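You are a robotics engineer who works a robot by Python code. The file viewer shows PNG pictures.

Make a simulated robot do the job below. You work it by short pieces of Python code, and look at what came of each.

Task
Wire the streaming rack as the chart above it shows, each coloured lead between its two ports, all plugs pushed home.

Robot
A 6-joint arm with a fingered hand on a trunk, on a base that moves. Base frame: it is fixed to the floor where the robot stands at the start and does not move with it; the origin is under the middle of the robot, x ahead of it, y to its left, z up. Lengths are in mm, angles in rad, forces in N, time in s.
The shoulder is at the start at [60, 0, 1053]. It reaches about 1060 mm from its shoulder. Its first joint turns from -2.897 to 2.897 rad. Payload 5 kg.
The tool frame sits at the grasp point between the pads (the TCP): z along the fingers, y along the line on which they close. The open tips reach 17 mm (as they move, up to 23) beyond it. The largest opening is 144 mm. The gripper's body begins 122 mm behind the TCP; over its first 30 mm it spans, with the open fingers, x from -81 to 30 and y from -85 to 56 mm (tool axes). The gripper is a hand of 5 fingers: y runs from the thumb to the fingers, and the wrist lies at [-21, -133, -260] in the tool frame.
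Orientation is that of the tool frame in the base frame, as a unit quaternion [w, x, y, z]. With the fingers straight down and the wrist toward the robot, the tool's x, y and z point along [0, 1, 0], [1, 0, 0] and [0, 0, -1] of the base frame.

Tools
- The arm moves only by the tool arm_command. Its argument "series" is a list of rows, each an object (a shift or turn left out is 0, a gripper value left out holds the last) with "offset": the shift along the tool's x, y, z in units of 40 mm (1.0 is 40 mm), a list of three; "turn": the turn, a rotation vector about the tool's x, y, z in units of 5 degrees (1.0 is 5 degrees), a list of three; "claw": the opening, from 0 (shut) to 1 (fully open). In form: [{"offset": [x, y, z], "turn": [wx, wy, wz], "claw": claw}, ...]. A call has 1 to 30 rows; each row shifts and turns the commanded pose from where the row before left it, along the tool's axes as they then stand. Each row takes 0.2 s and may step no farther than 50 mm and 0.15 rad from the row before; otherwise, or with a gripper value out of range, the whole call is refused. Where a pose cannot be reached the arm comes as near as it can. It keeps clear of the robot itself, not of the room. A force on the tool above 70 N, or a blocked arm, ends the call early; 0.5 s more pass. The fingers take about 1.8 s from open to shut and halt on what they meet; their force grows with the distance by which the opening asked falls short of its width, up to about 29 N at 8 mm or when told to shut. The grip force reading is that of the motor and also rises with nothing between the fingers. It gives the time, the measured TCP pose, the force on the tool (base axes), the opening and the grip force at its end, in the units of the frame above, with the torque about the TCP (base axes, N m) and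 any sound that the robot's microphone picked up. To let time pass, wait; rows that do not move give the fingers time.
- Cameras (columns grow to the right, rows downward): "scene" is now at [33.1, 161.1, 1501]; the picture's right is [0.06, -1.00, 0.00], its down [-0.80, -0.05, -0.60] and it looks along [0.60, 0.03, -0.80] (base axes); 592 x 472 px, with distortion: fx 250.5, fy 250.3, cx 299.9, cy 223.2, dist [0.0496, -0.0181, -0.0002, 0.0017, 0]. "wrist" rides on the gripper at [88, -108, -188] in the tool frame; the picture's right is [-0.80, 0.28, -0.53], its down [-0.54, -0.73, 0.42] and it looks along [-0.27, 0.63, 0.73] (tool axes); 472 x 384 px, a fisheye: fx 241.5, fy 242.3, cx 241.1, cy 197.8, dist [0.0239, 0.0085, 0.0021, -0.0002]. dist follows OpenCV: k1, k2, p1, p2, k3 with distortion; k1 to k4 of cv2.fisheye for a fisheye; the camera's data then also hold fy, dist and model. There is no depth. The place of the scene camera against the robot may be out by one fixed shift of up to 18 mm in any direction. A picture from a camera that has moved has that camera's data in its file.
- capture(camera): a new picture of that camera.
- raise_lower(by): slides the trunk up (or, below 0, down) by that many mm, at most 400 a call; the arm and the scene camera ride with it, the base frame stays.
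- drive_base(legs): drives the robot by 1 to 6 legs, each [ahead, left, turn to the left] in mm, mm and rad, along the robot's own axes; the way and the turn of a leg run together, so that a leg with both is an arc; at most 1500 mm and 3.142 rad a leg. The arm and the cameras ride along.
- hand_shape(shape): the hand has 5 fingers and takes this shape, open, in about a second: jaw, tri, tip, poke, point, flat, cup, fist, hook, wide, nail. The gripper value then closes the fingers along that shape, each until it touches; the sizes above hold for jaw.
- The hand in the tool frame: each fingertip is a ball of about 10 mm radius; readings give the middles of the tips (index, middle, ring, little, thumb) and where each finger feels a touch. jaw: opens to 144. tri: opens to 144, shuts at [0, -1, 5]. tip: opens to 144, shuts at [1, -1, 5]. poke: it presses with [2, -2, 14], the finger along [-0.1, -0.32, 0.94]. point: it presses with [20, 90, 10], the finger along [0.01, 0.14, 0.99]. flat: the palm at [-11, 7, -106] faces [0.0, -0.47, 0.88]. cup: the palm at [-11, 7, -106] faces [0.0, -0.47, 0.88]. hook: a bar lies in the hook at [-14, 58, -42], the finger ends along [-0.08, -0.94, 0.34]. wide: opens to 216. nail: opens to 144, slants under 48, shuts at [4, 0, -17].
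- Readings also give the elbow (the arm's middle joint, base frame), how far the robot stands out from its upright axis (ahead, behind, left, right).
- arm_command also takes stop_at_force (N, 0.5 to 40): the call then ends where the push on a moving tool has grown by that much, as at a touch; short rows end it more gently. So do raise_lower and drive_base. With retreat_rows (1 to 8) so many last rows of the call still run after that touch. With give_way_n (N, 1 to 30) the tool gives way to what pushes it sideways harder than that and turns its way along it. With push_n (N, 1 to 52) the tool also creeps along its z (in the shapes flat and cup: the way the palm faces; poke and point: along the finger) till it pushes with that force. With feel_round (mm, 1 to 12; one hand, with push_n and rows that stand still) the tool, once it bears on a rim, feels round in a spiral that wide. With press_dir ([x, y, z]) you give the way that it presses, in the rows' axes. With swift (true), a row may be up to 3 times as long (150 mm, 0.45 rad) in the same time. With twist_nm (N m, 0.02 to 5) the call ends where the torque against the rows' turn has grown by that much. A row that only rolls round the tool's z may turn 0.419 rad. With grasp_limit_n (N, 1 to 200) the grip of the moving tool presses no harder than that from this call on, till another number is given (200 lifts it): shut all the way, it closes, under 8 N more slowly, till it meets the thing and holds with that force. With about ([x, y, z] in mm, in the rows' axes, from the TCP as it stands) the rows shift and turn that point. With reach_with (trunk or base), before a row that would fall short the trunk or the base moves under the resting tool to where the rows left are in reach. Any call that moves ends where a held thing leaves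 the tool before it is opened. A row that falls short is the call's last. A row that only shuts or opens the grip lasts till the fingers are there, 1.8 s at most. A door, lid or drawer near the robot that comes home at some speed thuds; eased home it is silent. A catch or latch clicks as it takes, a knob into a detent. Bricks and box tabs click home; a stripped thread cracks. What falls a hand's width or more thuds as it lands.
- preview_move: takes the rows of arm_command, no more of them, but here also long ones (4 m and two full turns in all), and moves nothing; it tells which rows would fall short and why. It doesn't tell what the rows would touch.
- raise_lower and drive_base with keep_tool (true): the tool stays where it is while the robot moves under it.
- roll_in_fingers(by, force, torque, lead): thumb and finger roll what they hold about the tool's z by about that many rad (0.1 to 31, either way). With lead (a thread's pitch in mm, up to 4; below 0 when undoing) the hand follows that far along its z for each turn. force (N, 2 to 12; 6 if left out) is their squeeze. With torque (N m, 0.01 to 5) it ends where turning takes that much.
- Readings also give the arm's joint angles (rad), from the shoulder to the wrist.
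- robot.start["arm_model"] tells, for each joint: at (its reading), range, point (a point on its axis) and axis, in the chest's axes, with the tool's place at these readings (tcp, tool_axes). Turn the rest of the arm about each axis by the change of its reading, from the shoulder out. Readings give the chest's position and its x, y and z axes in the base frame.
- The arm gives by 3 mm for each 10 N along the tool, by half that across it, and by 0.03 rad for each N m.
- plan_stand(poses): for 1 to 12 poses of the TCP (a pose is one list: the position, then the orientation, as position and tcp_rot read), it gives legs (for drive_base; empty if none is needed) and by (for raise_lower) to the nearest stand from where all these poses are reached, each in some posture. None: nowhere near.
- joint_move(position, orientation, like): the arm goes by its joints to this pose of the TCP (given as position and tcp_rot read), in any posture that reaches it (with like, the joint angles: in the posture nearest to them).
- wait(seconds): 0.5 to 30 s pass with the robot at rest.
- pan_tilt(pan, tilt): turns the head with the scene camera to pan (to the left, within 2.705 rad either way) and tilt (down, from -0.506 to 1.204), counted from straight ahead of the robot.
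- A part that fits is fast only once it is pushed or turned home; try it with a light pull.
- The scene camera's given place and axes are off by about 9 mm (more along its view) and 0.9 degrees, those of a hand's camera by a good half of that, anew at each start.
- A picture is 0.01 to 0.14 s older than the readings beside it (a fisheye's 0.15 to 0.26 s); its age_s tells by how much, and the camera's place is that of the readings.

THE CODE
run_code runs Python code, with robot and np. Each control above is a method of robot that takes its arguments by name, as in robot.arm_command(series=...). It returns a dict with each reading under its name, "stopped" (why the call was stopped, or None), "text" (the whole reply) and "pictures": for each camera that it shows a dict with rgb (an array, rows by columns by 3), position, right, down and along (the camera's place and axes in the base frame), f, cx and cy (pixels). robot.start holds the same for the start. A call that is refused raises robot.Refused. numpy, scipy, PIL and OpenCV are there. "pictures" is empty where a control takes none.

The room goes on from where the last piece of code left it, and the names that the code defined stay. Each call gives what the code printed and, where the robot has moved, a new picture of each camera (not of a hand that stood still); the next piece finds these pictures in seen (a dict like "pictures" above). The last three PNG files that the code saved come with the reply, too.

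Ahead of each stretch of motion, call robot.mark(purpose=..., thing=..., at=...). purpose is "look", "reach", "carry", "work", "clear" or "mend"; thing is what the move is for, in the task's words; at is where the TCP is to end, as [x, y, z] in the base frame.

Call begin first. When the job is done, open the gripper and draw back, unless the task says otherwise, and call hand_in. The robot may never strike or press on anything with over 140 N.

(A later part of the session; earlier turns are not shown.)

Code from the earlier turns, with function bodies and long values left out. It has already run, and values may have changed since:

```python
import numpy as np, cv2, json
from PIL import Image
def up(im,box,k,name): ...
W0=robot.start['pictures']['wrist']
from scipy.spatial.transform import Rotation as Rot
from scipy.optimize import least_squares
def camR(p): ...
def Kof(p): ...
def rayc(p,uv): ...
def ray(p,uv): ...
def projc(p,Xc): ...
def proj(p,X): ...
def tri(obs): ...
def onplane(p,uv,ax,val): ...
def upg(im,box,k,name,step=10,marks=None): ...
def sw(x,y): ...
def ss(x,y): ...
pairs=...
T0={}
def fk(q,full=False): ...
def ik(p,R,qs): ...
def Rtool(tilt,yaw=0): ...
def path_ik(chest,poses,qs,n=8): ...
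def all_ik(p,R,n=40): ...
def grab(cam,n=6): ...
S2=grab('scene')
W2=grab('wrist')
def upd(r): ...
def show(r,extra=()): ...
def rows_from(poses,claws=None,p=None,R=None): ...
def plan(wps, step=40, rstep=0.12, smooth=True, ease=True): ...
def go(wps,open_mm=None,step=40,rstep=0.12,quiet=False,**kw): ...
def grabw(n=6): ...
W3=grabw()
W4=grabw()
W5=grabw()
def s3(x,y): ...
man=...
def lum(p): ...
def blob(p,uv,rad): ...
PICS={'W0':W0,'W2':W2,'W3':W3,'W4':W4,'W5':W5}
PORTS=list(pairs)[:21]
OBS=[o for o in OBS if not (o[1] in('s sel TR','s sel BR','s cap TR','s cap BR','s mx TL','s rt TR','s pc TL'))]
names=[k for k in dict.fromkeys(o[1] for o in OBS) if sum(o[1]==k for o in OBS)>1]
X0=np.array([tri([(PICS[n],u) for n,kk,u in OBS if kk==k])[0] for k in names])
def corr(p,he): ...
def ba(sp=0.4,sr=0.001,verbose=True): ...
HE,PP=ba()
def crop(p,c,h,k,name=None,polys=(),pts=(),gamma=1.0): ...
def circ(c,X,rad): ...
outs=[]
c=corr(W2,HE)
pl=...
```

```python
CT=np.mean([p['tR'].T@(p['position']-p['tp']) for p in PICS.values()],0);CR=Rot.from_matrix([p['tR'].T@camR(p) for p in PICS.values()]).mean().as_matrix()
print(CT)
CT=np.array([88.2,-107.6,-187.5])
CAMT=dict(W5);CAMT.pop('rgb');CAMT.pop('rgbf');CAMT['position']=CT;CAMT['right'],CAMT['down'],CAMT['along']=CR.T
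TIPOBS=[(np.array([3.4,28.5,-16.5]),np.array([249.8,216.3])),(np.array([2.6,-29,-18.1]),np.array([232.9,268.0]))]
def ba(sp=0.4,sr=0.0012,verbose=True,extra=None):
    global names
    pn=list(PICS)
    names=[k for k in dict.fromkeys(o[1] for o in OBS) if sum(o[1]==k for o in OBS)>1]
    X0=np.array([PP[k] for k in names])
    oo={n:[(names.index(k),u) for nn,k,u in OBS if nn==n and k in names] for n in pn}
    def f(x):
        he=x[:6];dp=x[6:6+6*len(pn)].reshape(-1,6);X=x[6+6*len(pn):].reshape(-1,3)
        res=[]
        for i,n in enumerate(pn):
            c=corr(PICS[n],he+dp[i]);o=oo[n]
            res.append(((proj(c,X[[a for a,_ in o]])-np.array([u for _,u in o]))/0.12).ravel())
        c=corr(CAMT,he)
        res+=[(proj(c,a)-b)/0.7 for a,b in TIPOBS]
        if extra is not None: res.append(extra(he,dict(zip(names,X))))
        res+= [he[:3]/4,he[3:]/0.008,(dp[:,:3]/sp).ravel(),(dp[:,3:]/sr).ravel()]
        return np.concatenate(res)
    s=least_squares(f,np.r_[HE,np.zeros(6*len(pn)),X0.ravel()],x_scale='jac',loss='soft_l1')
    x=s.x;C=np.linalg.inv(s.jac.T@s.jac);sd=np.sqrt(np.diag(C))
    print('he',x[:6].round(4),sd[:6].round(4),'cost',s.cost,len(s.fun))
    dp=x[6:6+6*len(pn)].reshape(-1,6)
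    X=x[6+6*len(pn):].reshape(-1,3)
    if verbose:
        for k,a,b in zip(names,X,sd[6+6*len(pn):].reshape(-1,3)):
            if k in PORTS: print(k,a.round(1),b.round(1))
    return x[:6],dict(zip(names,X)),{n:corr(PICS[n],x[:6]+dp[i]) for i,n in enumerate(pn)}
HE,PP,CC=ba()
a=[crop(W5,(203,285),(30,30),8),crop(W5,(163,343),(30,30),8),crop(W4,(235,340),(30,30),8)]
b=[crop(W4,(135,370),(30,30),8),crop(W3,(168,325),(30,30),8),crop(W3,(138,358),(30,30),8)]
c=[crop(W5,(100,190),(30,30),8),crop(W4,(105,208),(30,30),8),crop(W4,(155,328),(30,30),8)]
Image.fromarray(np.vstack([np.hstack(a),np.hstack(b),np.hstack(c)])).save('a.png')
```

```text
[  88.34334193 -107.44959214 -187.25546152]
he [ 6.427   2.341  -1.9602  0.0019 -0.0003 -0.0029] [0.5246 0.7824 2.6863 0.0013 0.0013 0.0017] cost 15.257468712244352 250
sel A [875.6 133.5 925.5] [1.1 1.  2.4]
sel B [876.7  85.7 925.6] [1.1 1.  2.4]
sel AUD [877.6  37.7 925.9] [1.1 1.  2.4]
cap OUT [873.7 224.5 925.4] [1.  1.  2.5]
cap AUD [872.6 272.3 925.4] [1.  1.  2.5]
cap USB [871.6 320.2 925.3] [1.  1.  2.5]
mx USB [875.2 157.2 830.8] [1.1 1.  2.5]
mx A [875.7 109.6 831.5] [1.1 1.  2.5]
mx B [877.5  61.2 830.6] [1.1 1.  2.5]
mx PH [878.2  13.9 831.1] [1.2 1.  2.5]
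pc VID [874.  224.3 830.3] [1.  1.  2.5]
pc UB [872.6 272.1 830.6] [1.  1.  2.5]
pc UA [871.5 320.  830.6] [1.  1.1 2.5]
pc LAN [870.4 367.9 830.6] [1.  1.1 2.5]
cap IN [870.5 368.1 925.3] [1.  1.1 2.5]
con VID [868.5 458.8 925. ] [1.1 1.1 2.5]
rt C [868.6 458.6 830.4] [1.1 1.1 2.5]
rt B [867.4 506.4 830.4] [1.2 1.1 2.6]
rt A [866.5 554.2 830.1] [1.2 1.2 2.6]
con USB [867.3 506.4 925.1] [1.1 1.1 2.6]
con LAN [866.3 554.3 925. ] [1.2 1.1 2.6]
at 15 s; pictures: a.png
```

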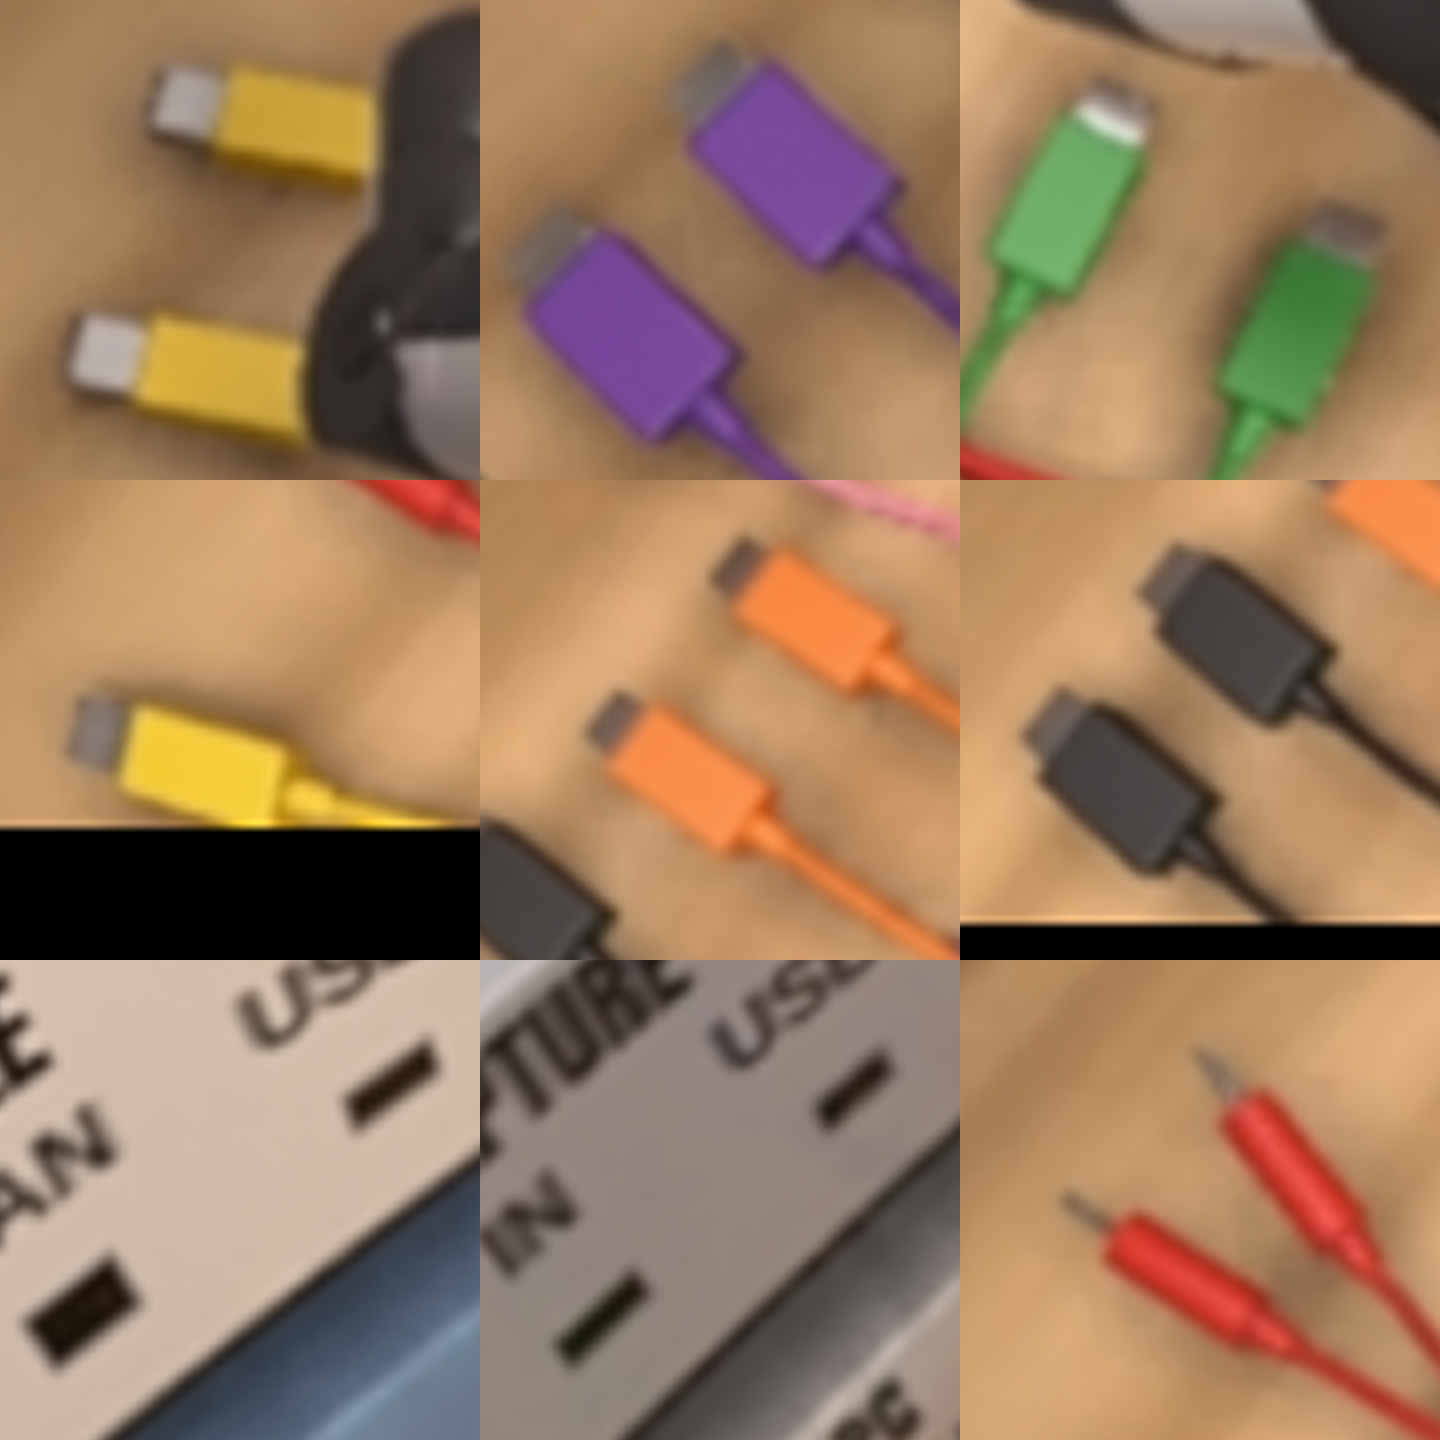

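```python
from scipy.special import ndtr
from scipy.ndimage import gaussian_filter, binary_dilation
def softpoly(P,X,Y,s=0.3):
    P=np.asarray(P);Q=np.roll(P,-1,0);A=np.sum(P[:,0]*Q[:,1]-Q[:,0]*P[:,1])
    if abs(A)<1e-6: return np.zeros_like(X)
    d=None
    for a,b in zip(P,Q):
        e=b-a;L=np.hypot(*e)
        if L<1e-6: continue
        di=np.sign(A)*(e[0]*(Y-a[1])-e[1]*(X-a[0]))/L
        d=di if d is None else np.minimum(d,di)
    return ndtr(d/s)
def hull(P):
    h=cv2.convexHull(P.astype(np.float32),returnPoints=False).ravel();return P[h]
def boxpts(x0,x1,w,h): return np.array([[x,y*w/2,z*h/2] for x in(x0,x1) for y in(-1,1) for z in(-1,1)])
FACES=[((0,1,3,2),(-1,0,0)),((4,5,7,6),(1,0,0)),((0,1,5,4),(0,-1,0)),((2,3,7,6),(0,1,0)),((0,2,6,4),(0,0,-1)),((1,3,7,5),(0,0,1))]
def cylpts(x0,x1,d,n=16):
    t=np.arange(n)*2*np.pi/n;return np.array([[x,d/2*np.cos(a),d/2*np.sin(a)] for x in(x0,x1) for a in t])
def parts(D):
    L=D['L']
    if D.get('round'):
        return [('c',cylpts(L/2,L/2+D['l'],D['w'])),('c',cylpts(-L/2,L/2,D['W'])),('c',cylpts(-L/2-D['lr'],-L/2,D['dr']))]
    return [('b',boxpts(L/2,L/2+D['l'],D['w'],D['h'])),('b',boxpts(-L/2,L/2,D['W'],D['H'])),('c',cylpts(-L/2-D['lr'],-L/2,D['dr']))]
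def layers(c,pos,R,D,X,Y):
    ps=parts(D);cp=R.T@(c['position']-pos);L=D['L']
    order=[0,1,2] if cp[0]>L/2 else ([2,1,0] if cp[0]<-L/2 else [1,0,2])   # front to back
    rem=np.ones_like(X);out={}
    for j in order:
        kind,P=ps[j];U=proj(c,pos+P@R.T);sil=softpoly(hull(U),X,Y)
        if kind=='b':
            fs={}
            for fi,(ix,n) in enumerate(FACES):
                if (cp-P[list(ix)].mean(0))@n>0: fs[fi]=softpoly(U[list(ix)],X,Y)
            tot=sum(fs.values())+1e-9
            for fi,m in fs.items(): out[(j,fi)]=rem*sil*m/tot
        else:
            out[(j,0)]=rem*sil
            a,b=U[:16].mean(0),U[16:].mean(0);e=(b-a)/np.linalg.norm(b-a);d=(e[0]*(Y-a[1])-e[1]*(X-a[0]))
            d=d/max(np.abs(e[0]*(U[:,1]-a[1])-e[1]*(U[:,0]-a[0])).max(),.5)
            if j==1: out[(j,1)]=rem*sil*d*.5;out[(j,2)]=rem*sil*d*d*.5
        rem=rem*(1-sil)
    return out,rem
def edges(c,pos,R,D,col=(0,255,0)):
    pl=[];cp=R.T@(c['position']-pos)
    for kind,P in parts(D):
        U=proj(c,pos+P@R.T)
        if kind=='b':
            for ix,n in FACES:
                if (cp-P[list(ix)].mean(0))@n>0: pl.append((U[list(ix)+[ix[0]]],col))
        else: h=hull(U);pl.append((np.r_[h,h[:1]],col))
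    return pl
SIG=0.85
class View:
    def __init__(s,c,pos,R,D,excl=None,m=4):
        s.c=c;U=proj(c,pos+np.vstack([P for _,P in parts(D)])@R.T)
        H_,W_=c['rgb'].shape[:2]
        s.x0,s.y0=np.maximum(np.floor(U.min(0))-m-3,0).astype(int);s.x1,s.y1=np.minimum(np.ceil(U.max(0))+m+4,[W_,H_]).astype(int)
        s.im=c.get('rgbf',c['rgb'])[s.y0:s.y1,s.x0:s.x1].astype(float)
        s.X,s.Y=np.meshgrid(s.x0-.25+np.arange(2*(s.x1-s.x0))/2,s.y0-.25+np.arange(2*(s.y1-s.y0))/2)
        _,rem=layers(c,pos,R,D,s.X,s.Y);mk=binary_dilation(s.down(1-rem,0)>.3,iterations=m)
        if excl is not None: mk&=~excl[s.y0:s.y1,s.x0:s.x1]
        s.mk=mk;yy,xx=np.nonzero(mk);sp=6
        G=[(a,b) for a in np.arange(0,mk.shape[1]+sp,sp) for b in np.arange(0,mk.shape[0]+sp,sp)]
        B=np.array([np.exp(-((xx-a)**2+(yy-b)**2)/(2*4.5**2)) for a,b in G]).T
        s.B=B[:,B.max(0)>.3];s.y=s.im[mk]
    def down(s,a,sig):
        if sig: a=gaussian_filter(a,2*sig)
        return (a[::2,::2]+a[1::2,::2]+a[::2,1::2]+a[1::2,1::2])/4
    def res(s,pos,R,D,full=False):
        out,rem=layers(s.c,pos,R,D,s.X,s.Y)
        F=np.array([s.down(m,SIG)[s.mk] for m in out.values()]).T;rm=s.down(rem,SIG)[s.mk]
        A=np.c_[F,rm,s.B*rm[:,None]];lam=np.r_[np.full(F.shape[1]+1,1e-3),np.full(s.B.shape[1],0.15)]
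        # thin faces are tied to the other faces of their part
        ks=list(out);Lm=np.diag(lam)
        for i,a in enumerate(ks):
            for j,b in enumerate(ks):
                if i<j and a[0]==b[0] and not (D.get('round')):
                    v=np.zeros(len(lam));v[i]=1;v[j]=-1;Lm+=0.15*np.outer(v,v)
        co=np.linalg.solve(A.T@A+Lm,A.T@s.y);r=A@co-s.y
        if full:
            o=s.im.copy();o[s.mk]=A@co;return o
        return r.ravel()
def Rz(d): return Rot.from_euler('z',d,degrees=True).as_matrix()
def lsq(f,x0,steps,n=12,scale=6.):
    x=np.array(x0,float);steps=np.array(steps,float);mu=1e-3
    def cost(r): return np.sum(2*scale**2*(np.sqrt(1+(r/scale)**2)-1))
    r=f(x)
    for it in range(n):
        J=np.array([(f(x+np.eye(len(x))[i]*steps[i])-r)/steps[i] for i in range(len(x))]).T
        w=1/np.sqrt(1+(r/scale)**2);A=J.T@(J*w[:,None]);g=J.T@(r*w);ok=False
        for t in range(6):
            dx=-np.linalg.solve(A+mu*np.diag(np.diag(A))+1e-9*np.eye(len(x)),g)
            for k in (2.0,1.0):
                r2=f(x+k*dx)
                if cost(r2)<cost(r): ok=True;dx=dx*k;break
            if ok: mu/=5;break
            mu*=8
        if not ok: break
        x=x+dx;r=r2
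        if np.max(np.abs(dx/steps))<0.15: break
    return x,r,A
def handmask(p):
    m=np.zeros(p['rgb'].shape[:2],np.uint8)
    if p is W2 or p.get('jaw'):
        pl=[[(238,186),(262,158),(298,140),(320,128),(472,200),(472,384),(400,350),(350,285),(270,318),(205,346),(188,330),(205,300),(240,270),(250,230),(262,208)]]
    else:
        pl=[[(238,215),(255,183),(272,158),(298,136),(320,128),(472,200),(472,384),(400,350),(350,285),(285,326),(250,322),(213,314),(209,296),(218,280),(219,260),(232,254),(247,262),(248,280),(254,255),(258,236),(262,216),(255,228),(243,228)]]
    cv2.fillPoly(m,[np.array(a) for a in pl],1);return binary_dilation(m>0,iterations=1)
HM={n:handmask(PICS[n]) for n in PICS};HM['W0']=HM['W2']
for n in PICS: CC[n]['n']=n
def sw2(x,y): return np.array([x/5-.5,y/5-.5])
print(tri([(CC['W2'],sw2(170,623)),(CC['W4'],s3(392,1130))]))
print(tri([(CC['W2'],sw2(365,870)),(CC['W4'],s3(657,1008))]))
print(tri([(CC['W2'],sw2(645,970)),(CC['W3'],s3(494,997))]))
print(tri([(CC['W2'],sw2(97,568)),(CC['W5'],s3(517,1000))]))
print(tri([(CC['W2'],sw2(520,855)),(CC['W3'],s3(387,1100))]))
print(tri([(CC['W2'],sw2(370,698)),(CC['W4'],s3(458,1015))]))
```

```text
(array([735.22047233, 458.75823478, 857.46912755]), [[6.7, -4.5], [8.6, 13.0]])
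(array([721.28578447, 359.04592343, 783.11493525]), [[0.0, -0.0], [0.0, 0.1]])
(array([759.55861576, 238.82535226, 779.96244414]), [[0.3, -0.0], [0.0, 0.4]])
(array([755.30749279, 569.70078638, 782.32283462]), [[0.1, -0.0], [0.1, 0.1]])
(array([771.17186242, 313.81792373, 777.40956691]), [[0.0, 0.0], [-0.0, 0.1]])
(array([790.83891897, 418.30044947, 777.10691595]), [[0.2, -0.1], [0.2, 0.3]])
at 15 s; pictures: none, as the robot has not moved
```

```python
import time
DIM={'lan':dict(L=28,W=16,H=13,l=9,w=12,h=8,lr=8,dr=6.5),'hdmi':dict(L=28,W=21,H=11,l=8,w=14,h=4.5,lr=8,dr=6.5),'usb':dict(L=28,W=16,H=9,l=8,w=12,h=4.5,lr=8,dr=6),'jack':dict(L=26,W=10,H=10,l=10,w=3.5,h=3.5,lr=8,dr=6,round=True)}
TYPE={'y':'lan','b':'lan','p':'hdmi','k':'hdmi','w':'hdmi','o':'usb','g':'usb','r':'jack','n':'jack'}
w2={'p1':((50,533),-2),'p2':((97,568),-2),'y1':((170,623),26),'y2':((257,638),22),'r1':((370,698),3),'r2':((407,732),-22),'g1':((365,870),-88),'g2':((305,950),-88),'k1':((520,855),0),'k2':((586,902),0),'o1':((645,970),0),'o2':((721,1019),0),'n1':((822,918),12),'n2':((897,955),12)}
PL={}
for k,(u,yaw) in w2.items():
    PL[k]=dict(pos=onplane(CC['W2'],sw2(*u),2,779),yaw=yaw)
for k,u,yaw in [('w1',(175+282/6,165+428/6),0),('w2',(175+361/6,165+468/6),0),('b1',(175+86/6,165+465/6),-88),('b2',(175+18/6,165+596/6),-88)]:
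    PL[k]=dict(pos=onplane(CC['W2'],np.array(u),2,779),yaw=yaw)
def visible(c,pos,hm=None,frac=.5):
    u=proj(c,pos);H_,W_=c['rgb'].shape[:2]
    if not(6<u[0]<W_-6 and 6<u[1]<H_-6): return False
    if c['model']=='fisheye' and np.hypot(u[0]-241,u[1]-198)>258: return False
    return hm is None or not hm[int(u[1]),int(u[0])]
def fit_table(k,cams,fitdims=False,fitz=False,rounds=2):
    P=PL[k];D=dict(DIM[TYPE[k[0]]]);dk=(['L','W','l','w'] if D.get('round') else ['L','W','H','l','w','h']) if fitdims else []
    x=np.r_[P['pos'],P['yaw'],[D[a] for a in dk]]
    for rd in range(rounds):
        Dx=lambda x:{**D,**dict(zip(dk,x[4:]))}
        vs=[View(c,x[:3],Rz(x[3]),Dx(x),hm) for c,hm in cams if visible(c,x[:3],hm)]
        if not vs: return None
        z0=x[2] if fitz else P['pos'][2]
        f=lambda x:np.concatenate([v.res(x[:3],Rz(x[3]),Dx(x)) for v in vs]+[[(x[2]-z0)*(0.1 if fitz else 300)]])
        x,r,A=lsq(f,x,np.r_[.15,.15,.15,.5,np.full(len(dk),.15)])
    P['pos']=x[:3];P['yaw']=x[3]
    print(k,x[:4].round(1),dict(zip(dk,x[4:].round(1).tolist())),'rms %.1f'%np.sqrt(np.mean(r**2)),len(vs))
    return Dx(x),vs
t=time.time();ims=[];FD={}
cams=[(CC[n],HM[n]) for n in('W2','W3','W4','W5')]
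for k in ['y2','y1','p2','k1','o1','g2','r1']:
    D,vs=fit_table(k,cams,True,True);FD[k]=D
    row=[crop(v.c,proj(v.c,PL[k]['pos']),22,5,polys=edges(v.c,PL[k]['pos'],Rz(PL[k]['yaw']),D)) for v in vs]
    row+=[np.zeros_like(row[0])]*(3-len(row));ims.append(np.vstack(row[:3]))
print(time.time()-t)
Image.fromarray(np.hstack(ims)).save('a.png')
```

```text
y2 [774.8 476.  783.5  28.1] {'L': 27.5, 'W': 14.6, 'H': 10.7, 'l': 11.2, 'w': 11.6, 'h': 4.4} rms 5.4 3
y1 [754.  515.6 783.5  31.1] {'L': 29.1, 'W': 14.6, 'H': 9.2, 'l': 10.6, 'w': 11.7, 'h': 6.6} rms 5.1 2
p2 [754.4 570.3 778.9   1.8] {'L': 27.2, 'W': 17.7, 'H': 7.1, 'l': 2.5, 'w': 18.1, 'h': 11.9} rms 4.6 2
k1 [767.7 312.3 782.9   1.9] {'L': 27.6, 'W': 18.8, 'H': 10.4, 'l': 8.6, 'w': 13.3, 'h': 4.0} rms 6.5 3
o1 [758.6 238.8 780.6   1.9] {'L': 28.0, 'W': 14.8, 'H': 6.0, 'l': 7.3, 'w': 11.5, 'h': 6.5} rms 4.1 3
g2 [679.8 355.6 761.6 -80.1] {'L': 28.0, 'W': 1.5, 'H': 11.9, 'l': 4.7, 'w': 10.8, 'h': 36.5} rms 5.9 2
r1 [787.8 416.4 781.9   9.3] {'L': 28.0, 'W': 10.1, 'l': 13.2, 'w': -0.0} rms 5.3 3
36.7720046043396
at 15 s; pictures: a.png
```

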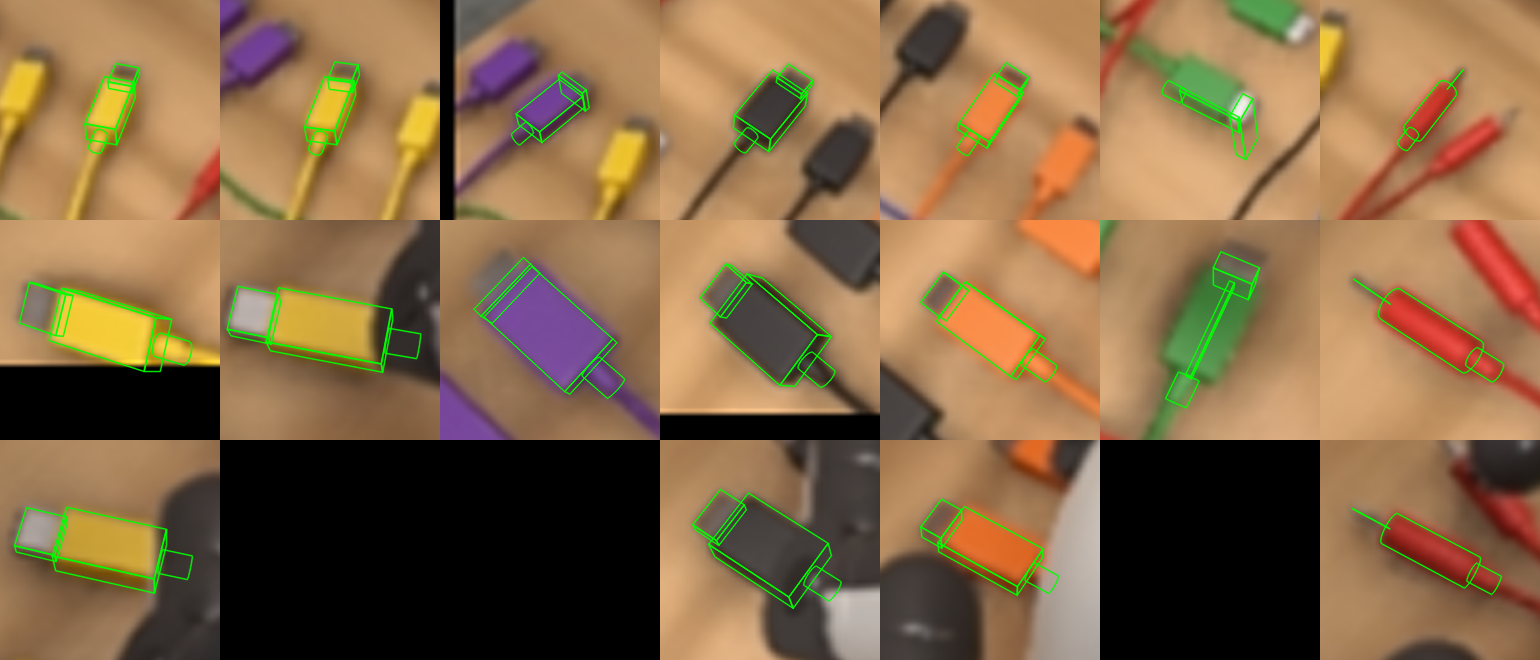

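```python
import os; print(os.cpu_count())
A_=np.array([PP[k] for k in PORTS if k not in('mx A','mx PH')]);cf=np.polyfit(A_[:,1],A_[:,0],1);RYAW=-np.degrees(np.arctan(cf[0]));print(RYAW,np.std(A_[:,0]-np.polyval(cf,A_[:,1])))
def portrect(k,n):
    c=CC[n];P=PP[k];u=proj(c,P).round().astype(int);h=11
    im=lum(c)[u[1]-h:u[1]+h,u[0]-h:u[0]+h];X,Y=np.meshgrid(u[0]-h-.25+np.arange(4*h)/2,u[1]-h-.25+np.arange(4*h)/2)
    def mk(x):
        Q=P+np.array([[0,x[0]+a*x[2]/2,x[1]+b*x[3]/2] for a,b in[(-1,-1),(1,-1),(1,1),(-1,1)]])@Rz(RYAW).T
        a=gaussian_filter(softpoly(proj(c,Q),X,Y),2*x[4]);return (a[::2,::2]+a[1::2,::2]+a[::2,1::2]+a[1::2,1::2])/4
    m=binary_dilation(mk([0,0,14,6,.8])>.3,iterations=3)
    def f(x):
        a=mk(x)[m];A=np.c_[a,1-a];return A@np.linalg.lstsq(A,im[m],rcond=None)[0]-im[m]
    x,r,_=lsq(f,[0,0,13,6,.8],[.1,.1,.1,.1,.05],20);print(k,n,x.round(2),r.std().round(1))
for k,n in [('con LAN','W5'),('con USB','W5'),('con VID','W5'),('con VID','W4'),('cap IN','W4'),('cap USB','W4'),('rt A','W5'),('sel A','W3'),('cap AUD','W4')]: portrect(k,n)
```

```text
2
1.2687496972969219 0.10837860602266476
con LAN W5 [-0.03 -0.02 13.15  8.97  0.75] 3.2
con USB W5 [-0.04 -0.   13.51  5.52  0.77] 3.0
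con VID W5 [-0.11  0.03 15.32  5.38  0.77] 2.9
con VID W4 [ 0.03  0.01 15.53  5.58  0.73] 3.1
cap IN W4 [-0.08 -0.03 14.95  5.    0.76] 1.9
cap USB W4 [-0.06 -0.02 13.23  5.13  0.81] 2.4
rt A W5 [-0.07 -0.14 13.13  8.34  0.77] 2.2
sel A W3 [ 0.01  0.03 15.2   4.88  0.77] 2.3
cap AUD W4 [-0.01 -0.04 -0.05  2.08  0.83] 3.9
at 15 s; pictures: none, as the robot has not moved
```

```python
DIM={'lan':dict(L=28,W=15,H=12,l=10,w=11.7,h=8,lr=8,dr=6.5),'hdmi':dict(L=28,W=19,H=10.5,l=9,w=14,h=4.5,lr=8,dr=6),'usb':dict(L=28,W=15.5,H=9,l=8,w=12,h=4.5,lr=8,dr=5.5),'jack':dict(L=28,W=10,H=10,l=12,w=3.5,h=3.5,lr=8,dr=5.5,round=True)}
ZD=777.3
for k,(u,yaw) in w2.items():
    D=DIM[TYPE[k[0]]];PL[k]=dict(pos=onplane(CC['W2'],sw2(*u),2,ZD+D['H']/2),yaw=yaw+2)
for k,u,yaw in [('w1',(175+282/6,165+428/6),2),('w2',(175+361/6,165+468/6),2),('b1',(175+86/6,165+465/6),-88),('b2',(175+18/6,165+596/6),-88)]:
    PL[k]=dict(pos=onplane(CC['W2'],np.array(u),2,ZD+DIM[TYPE[k[0]]]['H']/2),yaw=yaw)
PL['y1']['yaw']=31;PL['r1']['yaw']=9
t=time.time()
for k in PL: fit_table(k,cams,rounds=1)
for ty,ks in [('lan',['y1','y2']),('hdmi',['k1','p2','p1']),('usb',['o1','o2','g1','g2']),('jack',['r1','r2'])]:
    D=DIM[ty];dk=['L','W','l'] if D.get('round') else ['L','W','H','l']
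    vs={k:[View(c,PL[k]['pos'],Rz(PL[k]['yaw']),D,hm) for c,hm in cams if visible(c,PL[k]['pos'],hm)] for k in ks}
    def f(x):
        Dx={**D,**dict(zip(dk,x[1:]))}
        if D.get('round'): Dx['H']=Dx['W']
        o=1+len(dk)
        return np.concatenate([v.res(np.r_[x[o+3*i:o+3*i+2],x[0]+Dx['H']/2],Rz(x[o+3*i+2]),Dx) for i,k in enumerate(ks) for v in vs[k]])
    x0=np.r_[ZD,[D[a] for a in dk],np.concatenate([np.r_[PL[k]['pos'][:2],PL[k]['yaw']] for k in ks])]
    x,r,_=lsq(f,x0,np.r_[np.full(1+len(dk),.15),[.15,.15,.5]*len(ks)],6);print(ty,x.round(1),r.std())
print(time.time()-t)
pl=[]
for k in PL: pl+=edges(CC['W2'],PL[k]['pos'],Rz(PL[k]['yaw']),DIM[TYPE[k[0]]])
crop(W2,(125,190),(125,100),6,'a.png',polys=pl);
```

```text
p1 [753.  606.6 781.    1. ] {} rms 9.0 2
p2 [753.9 569.8 781.2   0.9] {} rms 8.2 2
y1 [754.5 515.9 783.2  31.3] {} rms 5.4 2
y2 [774.7 475.9 783.1  28.3] {} rms 5.7 3
r1 [787.9 416.4 782.3   9.4] {} rms 5.4 3
r2 [786.3 390.3 782.3 -11.1] {} rms 5.4 2
g1 [721.5 360.3 780.3 -80.8] {} rms 11.6 2
g2 [679.  355.8 781.8 -82.5] {} rms 6.6 2
k1 [767.7 312.3 782.6   1.9] {} rms 6.3 3
k2 [768.  276.7 782.5   1.7] {} rms 7.2 2
o1 [757.7 238.8 781.7   2. ] {} rms 4.3 3
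o2 [757.3 201.1 781.8   1.6] {} rms 4.2 2
n1 [827.4 188.8 782.3  12.9] {} rms 5.0 3
n2 [835.6 152.2 782.3  13. ] {} rms 5.1 3
w1 [792.4  15.7 782.8   4. ] {} rms 8.1 3
w2 [794.3 -21.  782.8   3.6] {} rms 9.1 3
b1 [737.3  78.1 783.3 -78.8] {} rms 4.9 1
b2 [684.   79.9 783.3 -72.1] {} rms 4.7 1
lan [777.8  27.7  14.5  10.7  10.4 754.4 516.   31.  774.9 476.1  28.2] 5.460582264259656
hdmi [775.3  27.8  18.8   8.8   8.3 769.  313.1   2.  754.4 570.2   1.3 753.4 606.9   1.2] 5.488602968352738
usb [777.4  27.1  14.8   4.6   6.1 760.  238.9   1.8 759.8 201.    1.5 721.7 359.6 -80.7 679.5 355.4 -81.3] 5.4490351253083436
jack [777.   28.3  10.   12.8 787.7 416.4   9.4 786.3 390.3 -10.9] 5.20165220759516
43.747509241104126
at 15 s; pictures: a.png
```

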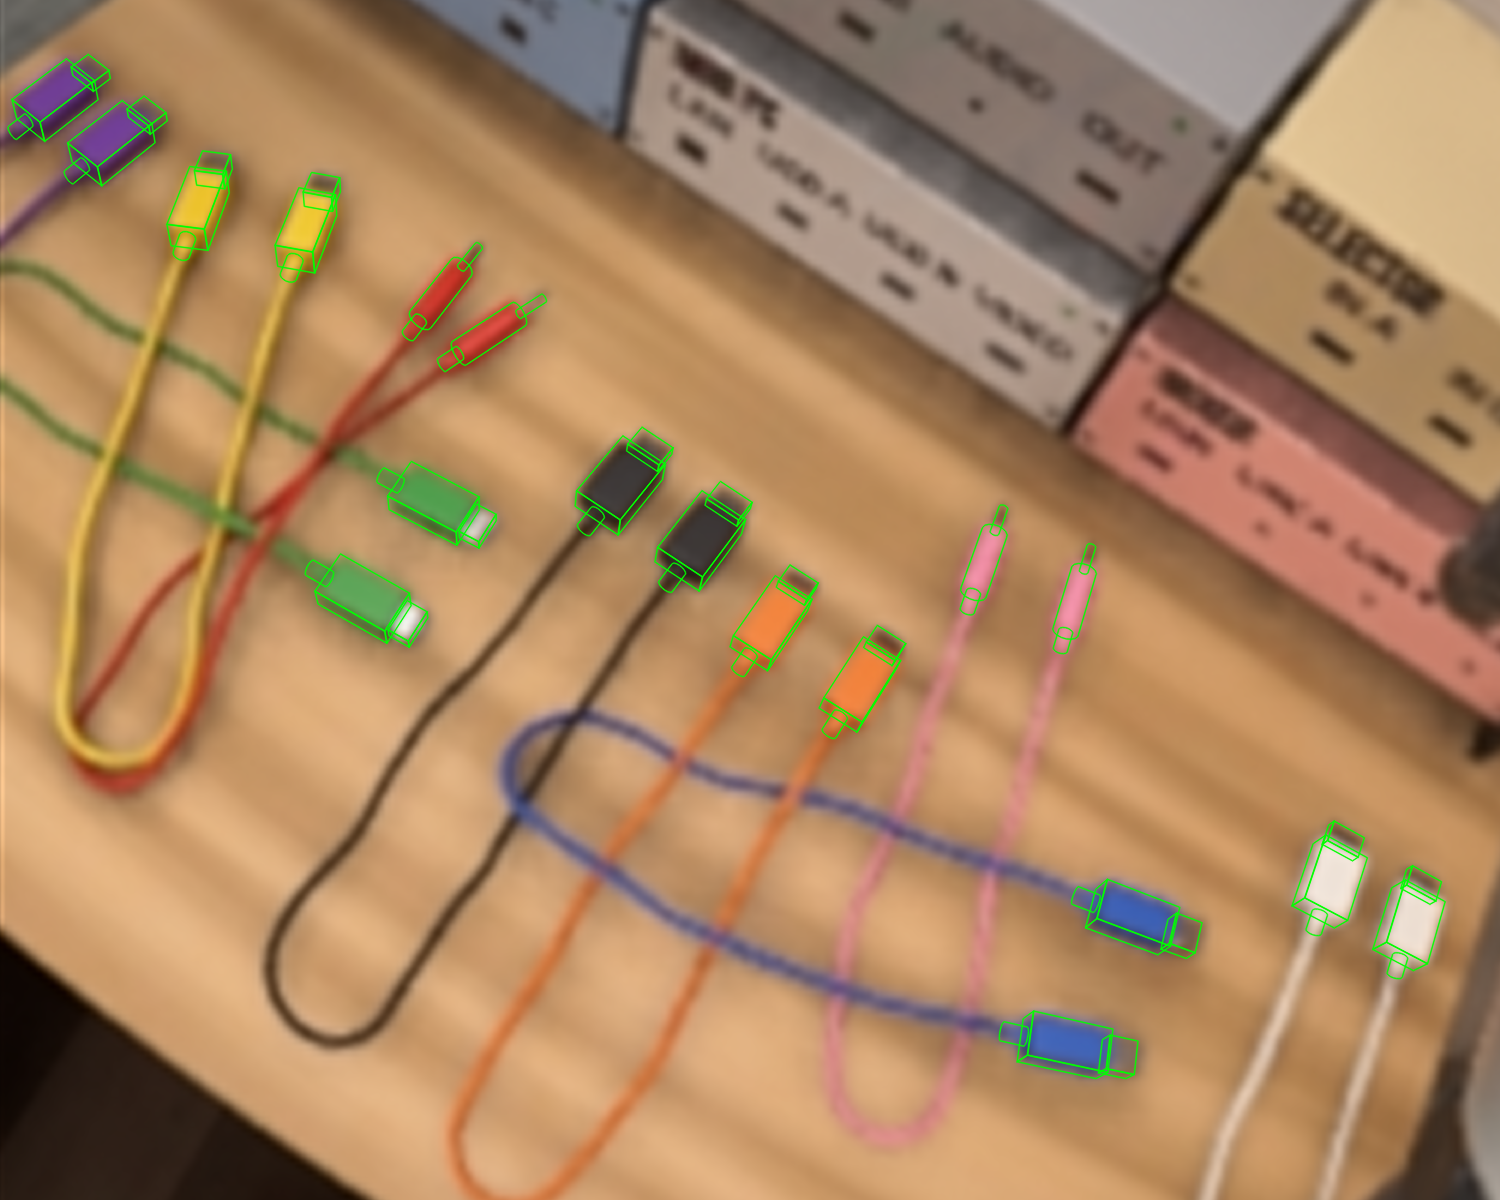

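```python
SIG=0.77
CTc=corr(CAMT,HE)
for nm,u,x in [('mid low',(266,234),-13),('mid joint',(275,215),-13),('mid j2',(293,193),-14),('idx DIP',(256,203),4),('idx PIP',(268,186),5),('idx MCP',(296,155),6),('thumb IP',(228,298),4),('thumb IP',(228,298),10),('thumb MP',(268,305),4),('thumb MP',(268,305),15)]:
    print(nm,onplane(CTc,np.array(u,float),0,x).round(0))
print([proj(CTc,t).round(0) for t in W5['tips']])
pts=[proj(CTc,t) for t in W5['tips']]
crop(W4,(280,220),(70,90),6,'a.png',pts=pts,gamma=.5)
crop(S2,(400,170),(40,50),10,'b.png',gamma=.6);
```

```text
mid low [-13.  12. -28.]
mid joint [-13.  32. -35.]
mid j2 [-14.  50. -55.]
idx DIP [  4.  42. -22.]
idx PIP [  5.  55. -38.]
idx MCP [  6.  70. -77.]
thumb IP [  4. -58. -30.]
thumb IP [ 10. -62. -42.]
thumb MP [  4. -68. -82.]
thumb MP [ 15. -74. -97.]
[array([250., 216.]), array([290., 237.]), array([321., 251.]), array([343., 258.]), array([233., 268.])]
at 15 s; pictures: a.png, b.png
```

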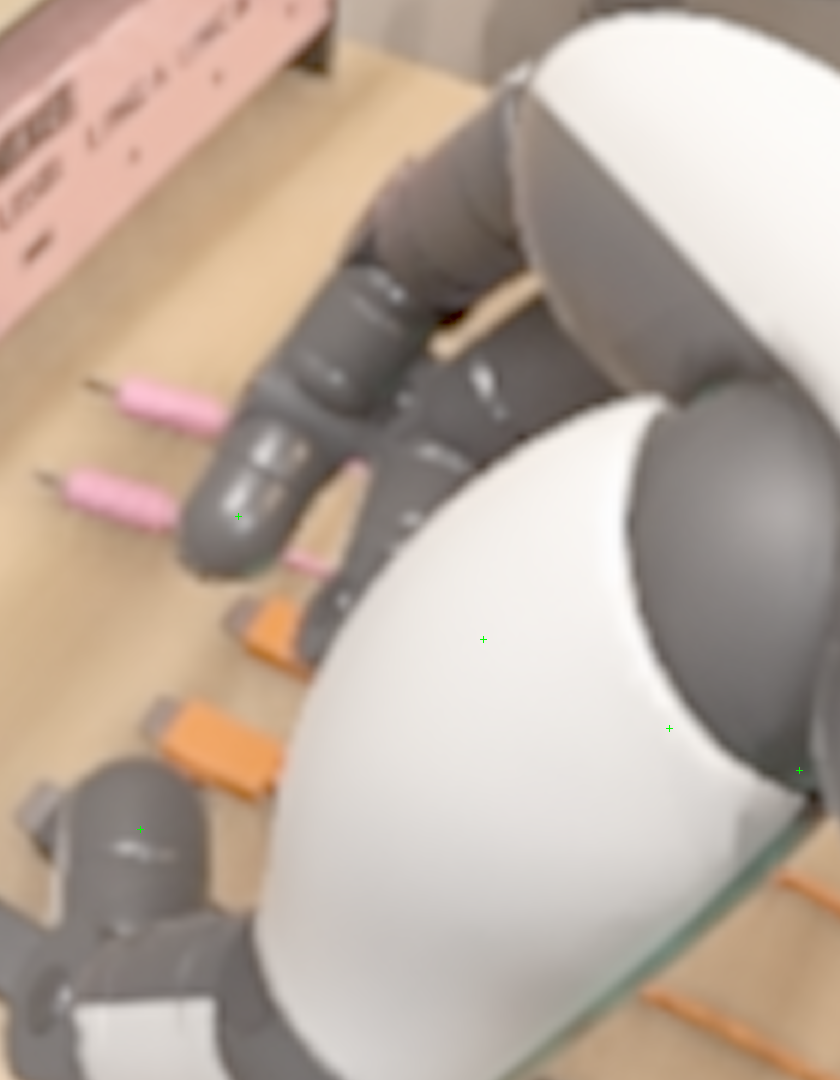

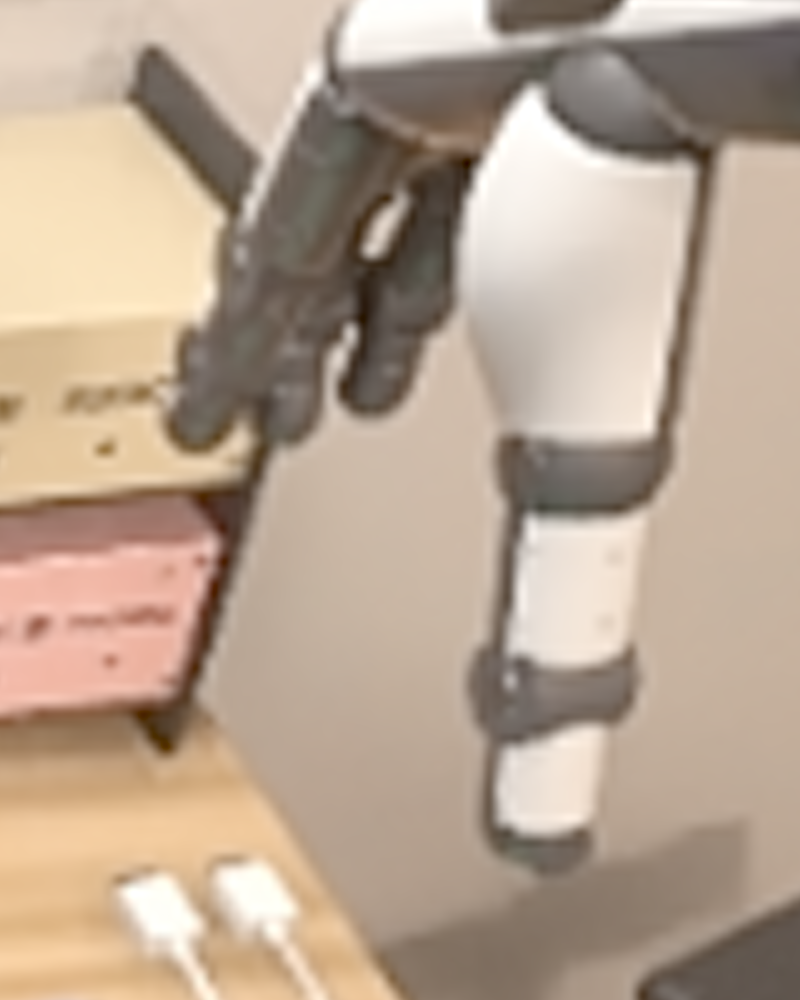

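```python
robot.mark(purpose="reach", thing="yellow lead's plug", at=[762,469,830])
r=upd(robot.hand_shape(shape='tip'))
r=go([((755,466,835),Rtool(30,28))],open_mm=24);show(r,('fingertips',))
W6=grabw()
upg(W6['rgb'],(0,0,472,384),3,'a.png',step=20)
c=corr(W6,HE);pl=[]
for k in ('y1','y2','r1','r2','p1','p2'): pl+=edges(c,PL[k]['pos'],Rz(PL[k]['yaw']),DIM[TYPE[k[0]]])
pl+=[(circ(CTc,W6['tips'][i],10),(255,0,0)) for i in (0,4)]
crop(W6,(235,245),(70,70),8,'b.png',polys=pl,gamma=.6);
```

```text
t 17.8 p [756.1, 465.1, 836.1] tilt 29.7 yaw 27.7 roll 0.2 F [0.3, 0.7, -0.1] open 81.7 gf 0.0 stop None
    joints allow a turn about the tool's z of: [2.618, -1.047]
t 17.8 p [756.1, 465.1, 836.1] tilt 29.7 yaw 27.7 roll 0.2 F [0.3, 0.7, -0.1] open 81.7 gf 0.0 stop None
    fingertips: [[0.1, 51.2, 6.2], [-12.3, -5.3, -66.4], [-36.0, -10.1, -78.2], [-51.0, -12.0, -88.2], [0.3, -47.9, 3.7]]
    joints allow a turn about the tool's z of: [2.618, -1.047]
at 18 s; pictures: scene, wrist, a.png, b.png
```

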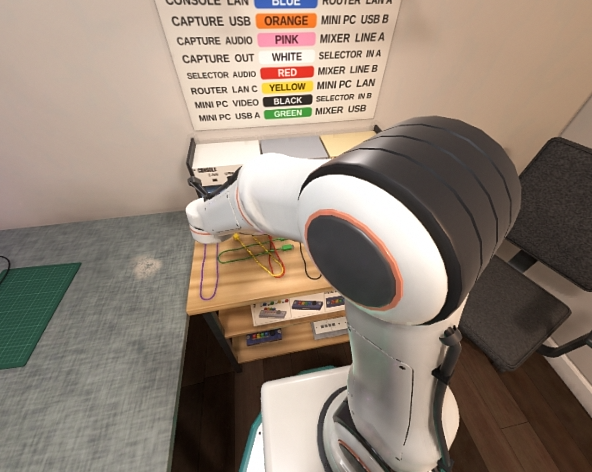

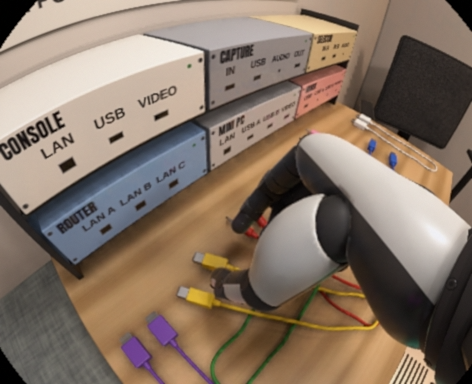

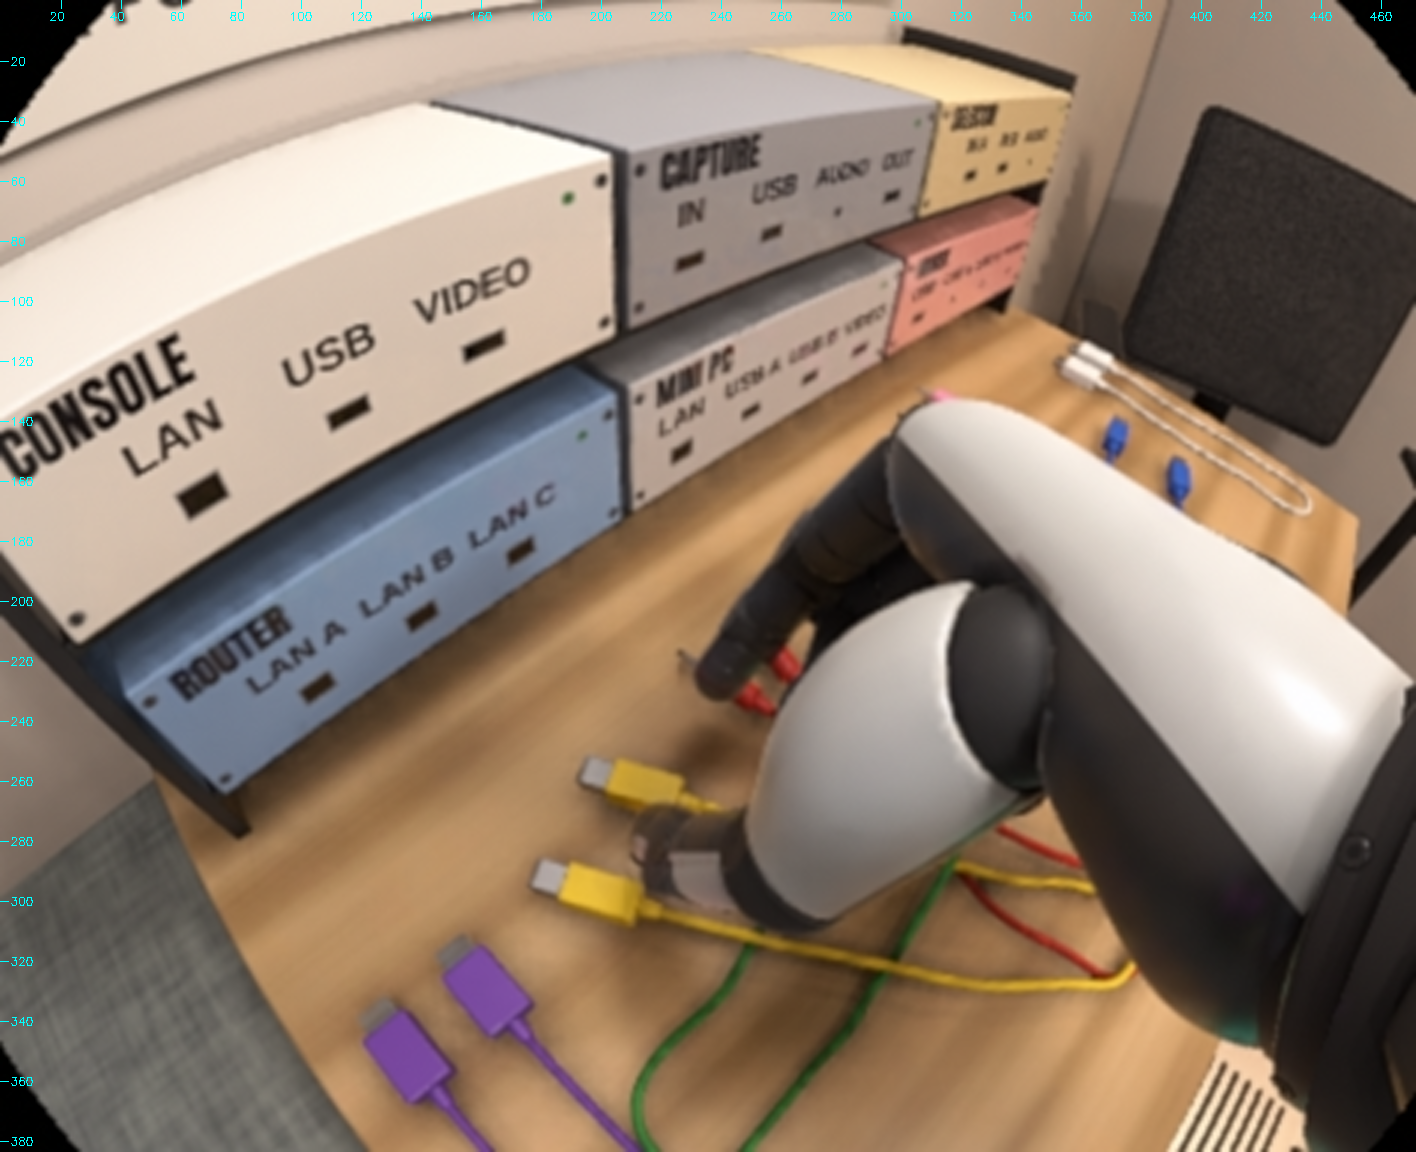

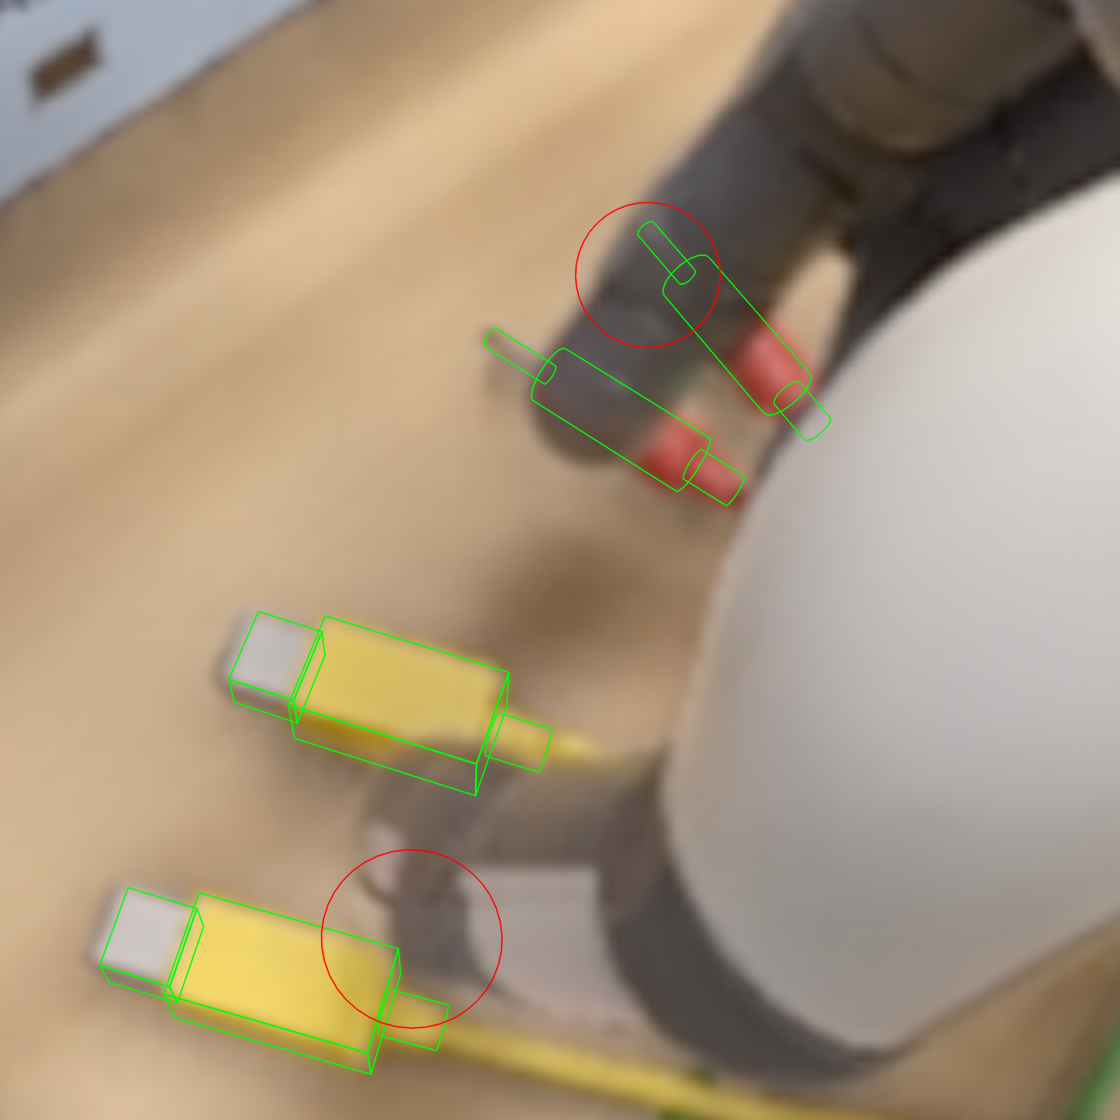

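```python
r=upd(robot.wait(seconds=0.5));show(r,('fingertips',))
a=robot.capture(camera='wrist')['pictures']['wrist'];b=robot.capture(camera='wrist')['pictures']['wrist']
print(np.abs(a['rgb'].astype(int)-b['rgb']).mean(),a['position'],b['position'],W6['position'])
W6=grabw(3)
print(W6['tR'].T@(W6['position']-W6['tp']))
c=corr(W6,HE);pl=[]
pl+=[(circ(CTc,W6['tips'][i],10),(255,0,0)) for i in (0,4)]
crop(W6,(245,235),(60,70),8,'b.png',polys=pl,gamma=.5);
```

```text
t 19.0 p [755.7, 465.1, 836.1] tilt 29.8 yaw 27.6 roll 0.2 F [0.3, 0.2, -0.1] open 26.2 gf 12.7 stop None
    mean force: [0.26, -0.12, -0.15]
    fingertips: [[0.8, 17.1, 4.7], [-12.0, -5.8, -68.9], [-34.7, -9.7, -79.6], [-51.2, -10.8, -89.1], [0.7, -22.0, 3.1]]
2.354622763653484 [ 691.5  553.1 1041.5] [ 691.5  553.1 1041.5] [ 691.5  553.1 1041.5]
[  88.30415879 -107.13173976 -186.49387624]
at 19 s; pictures: scene, wrist, b.png
```

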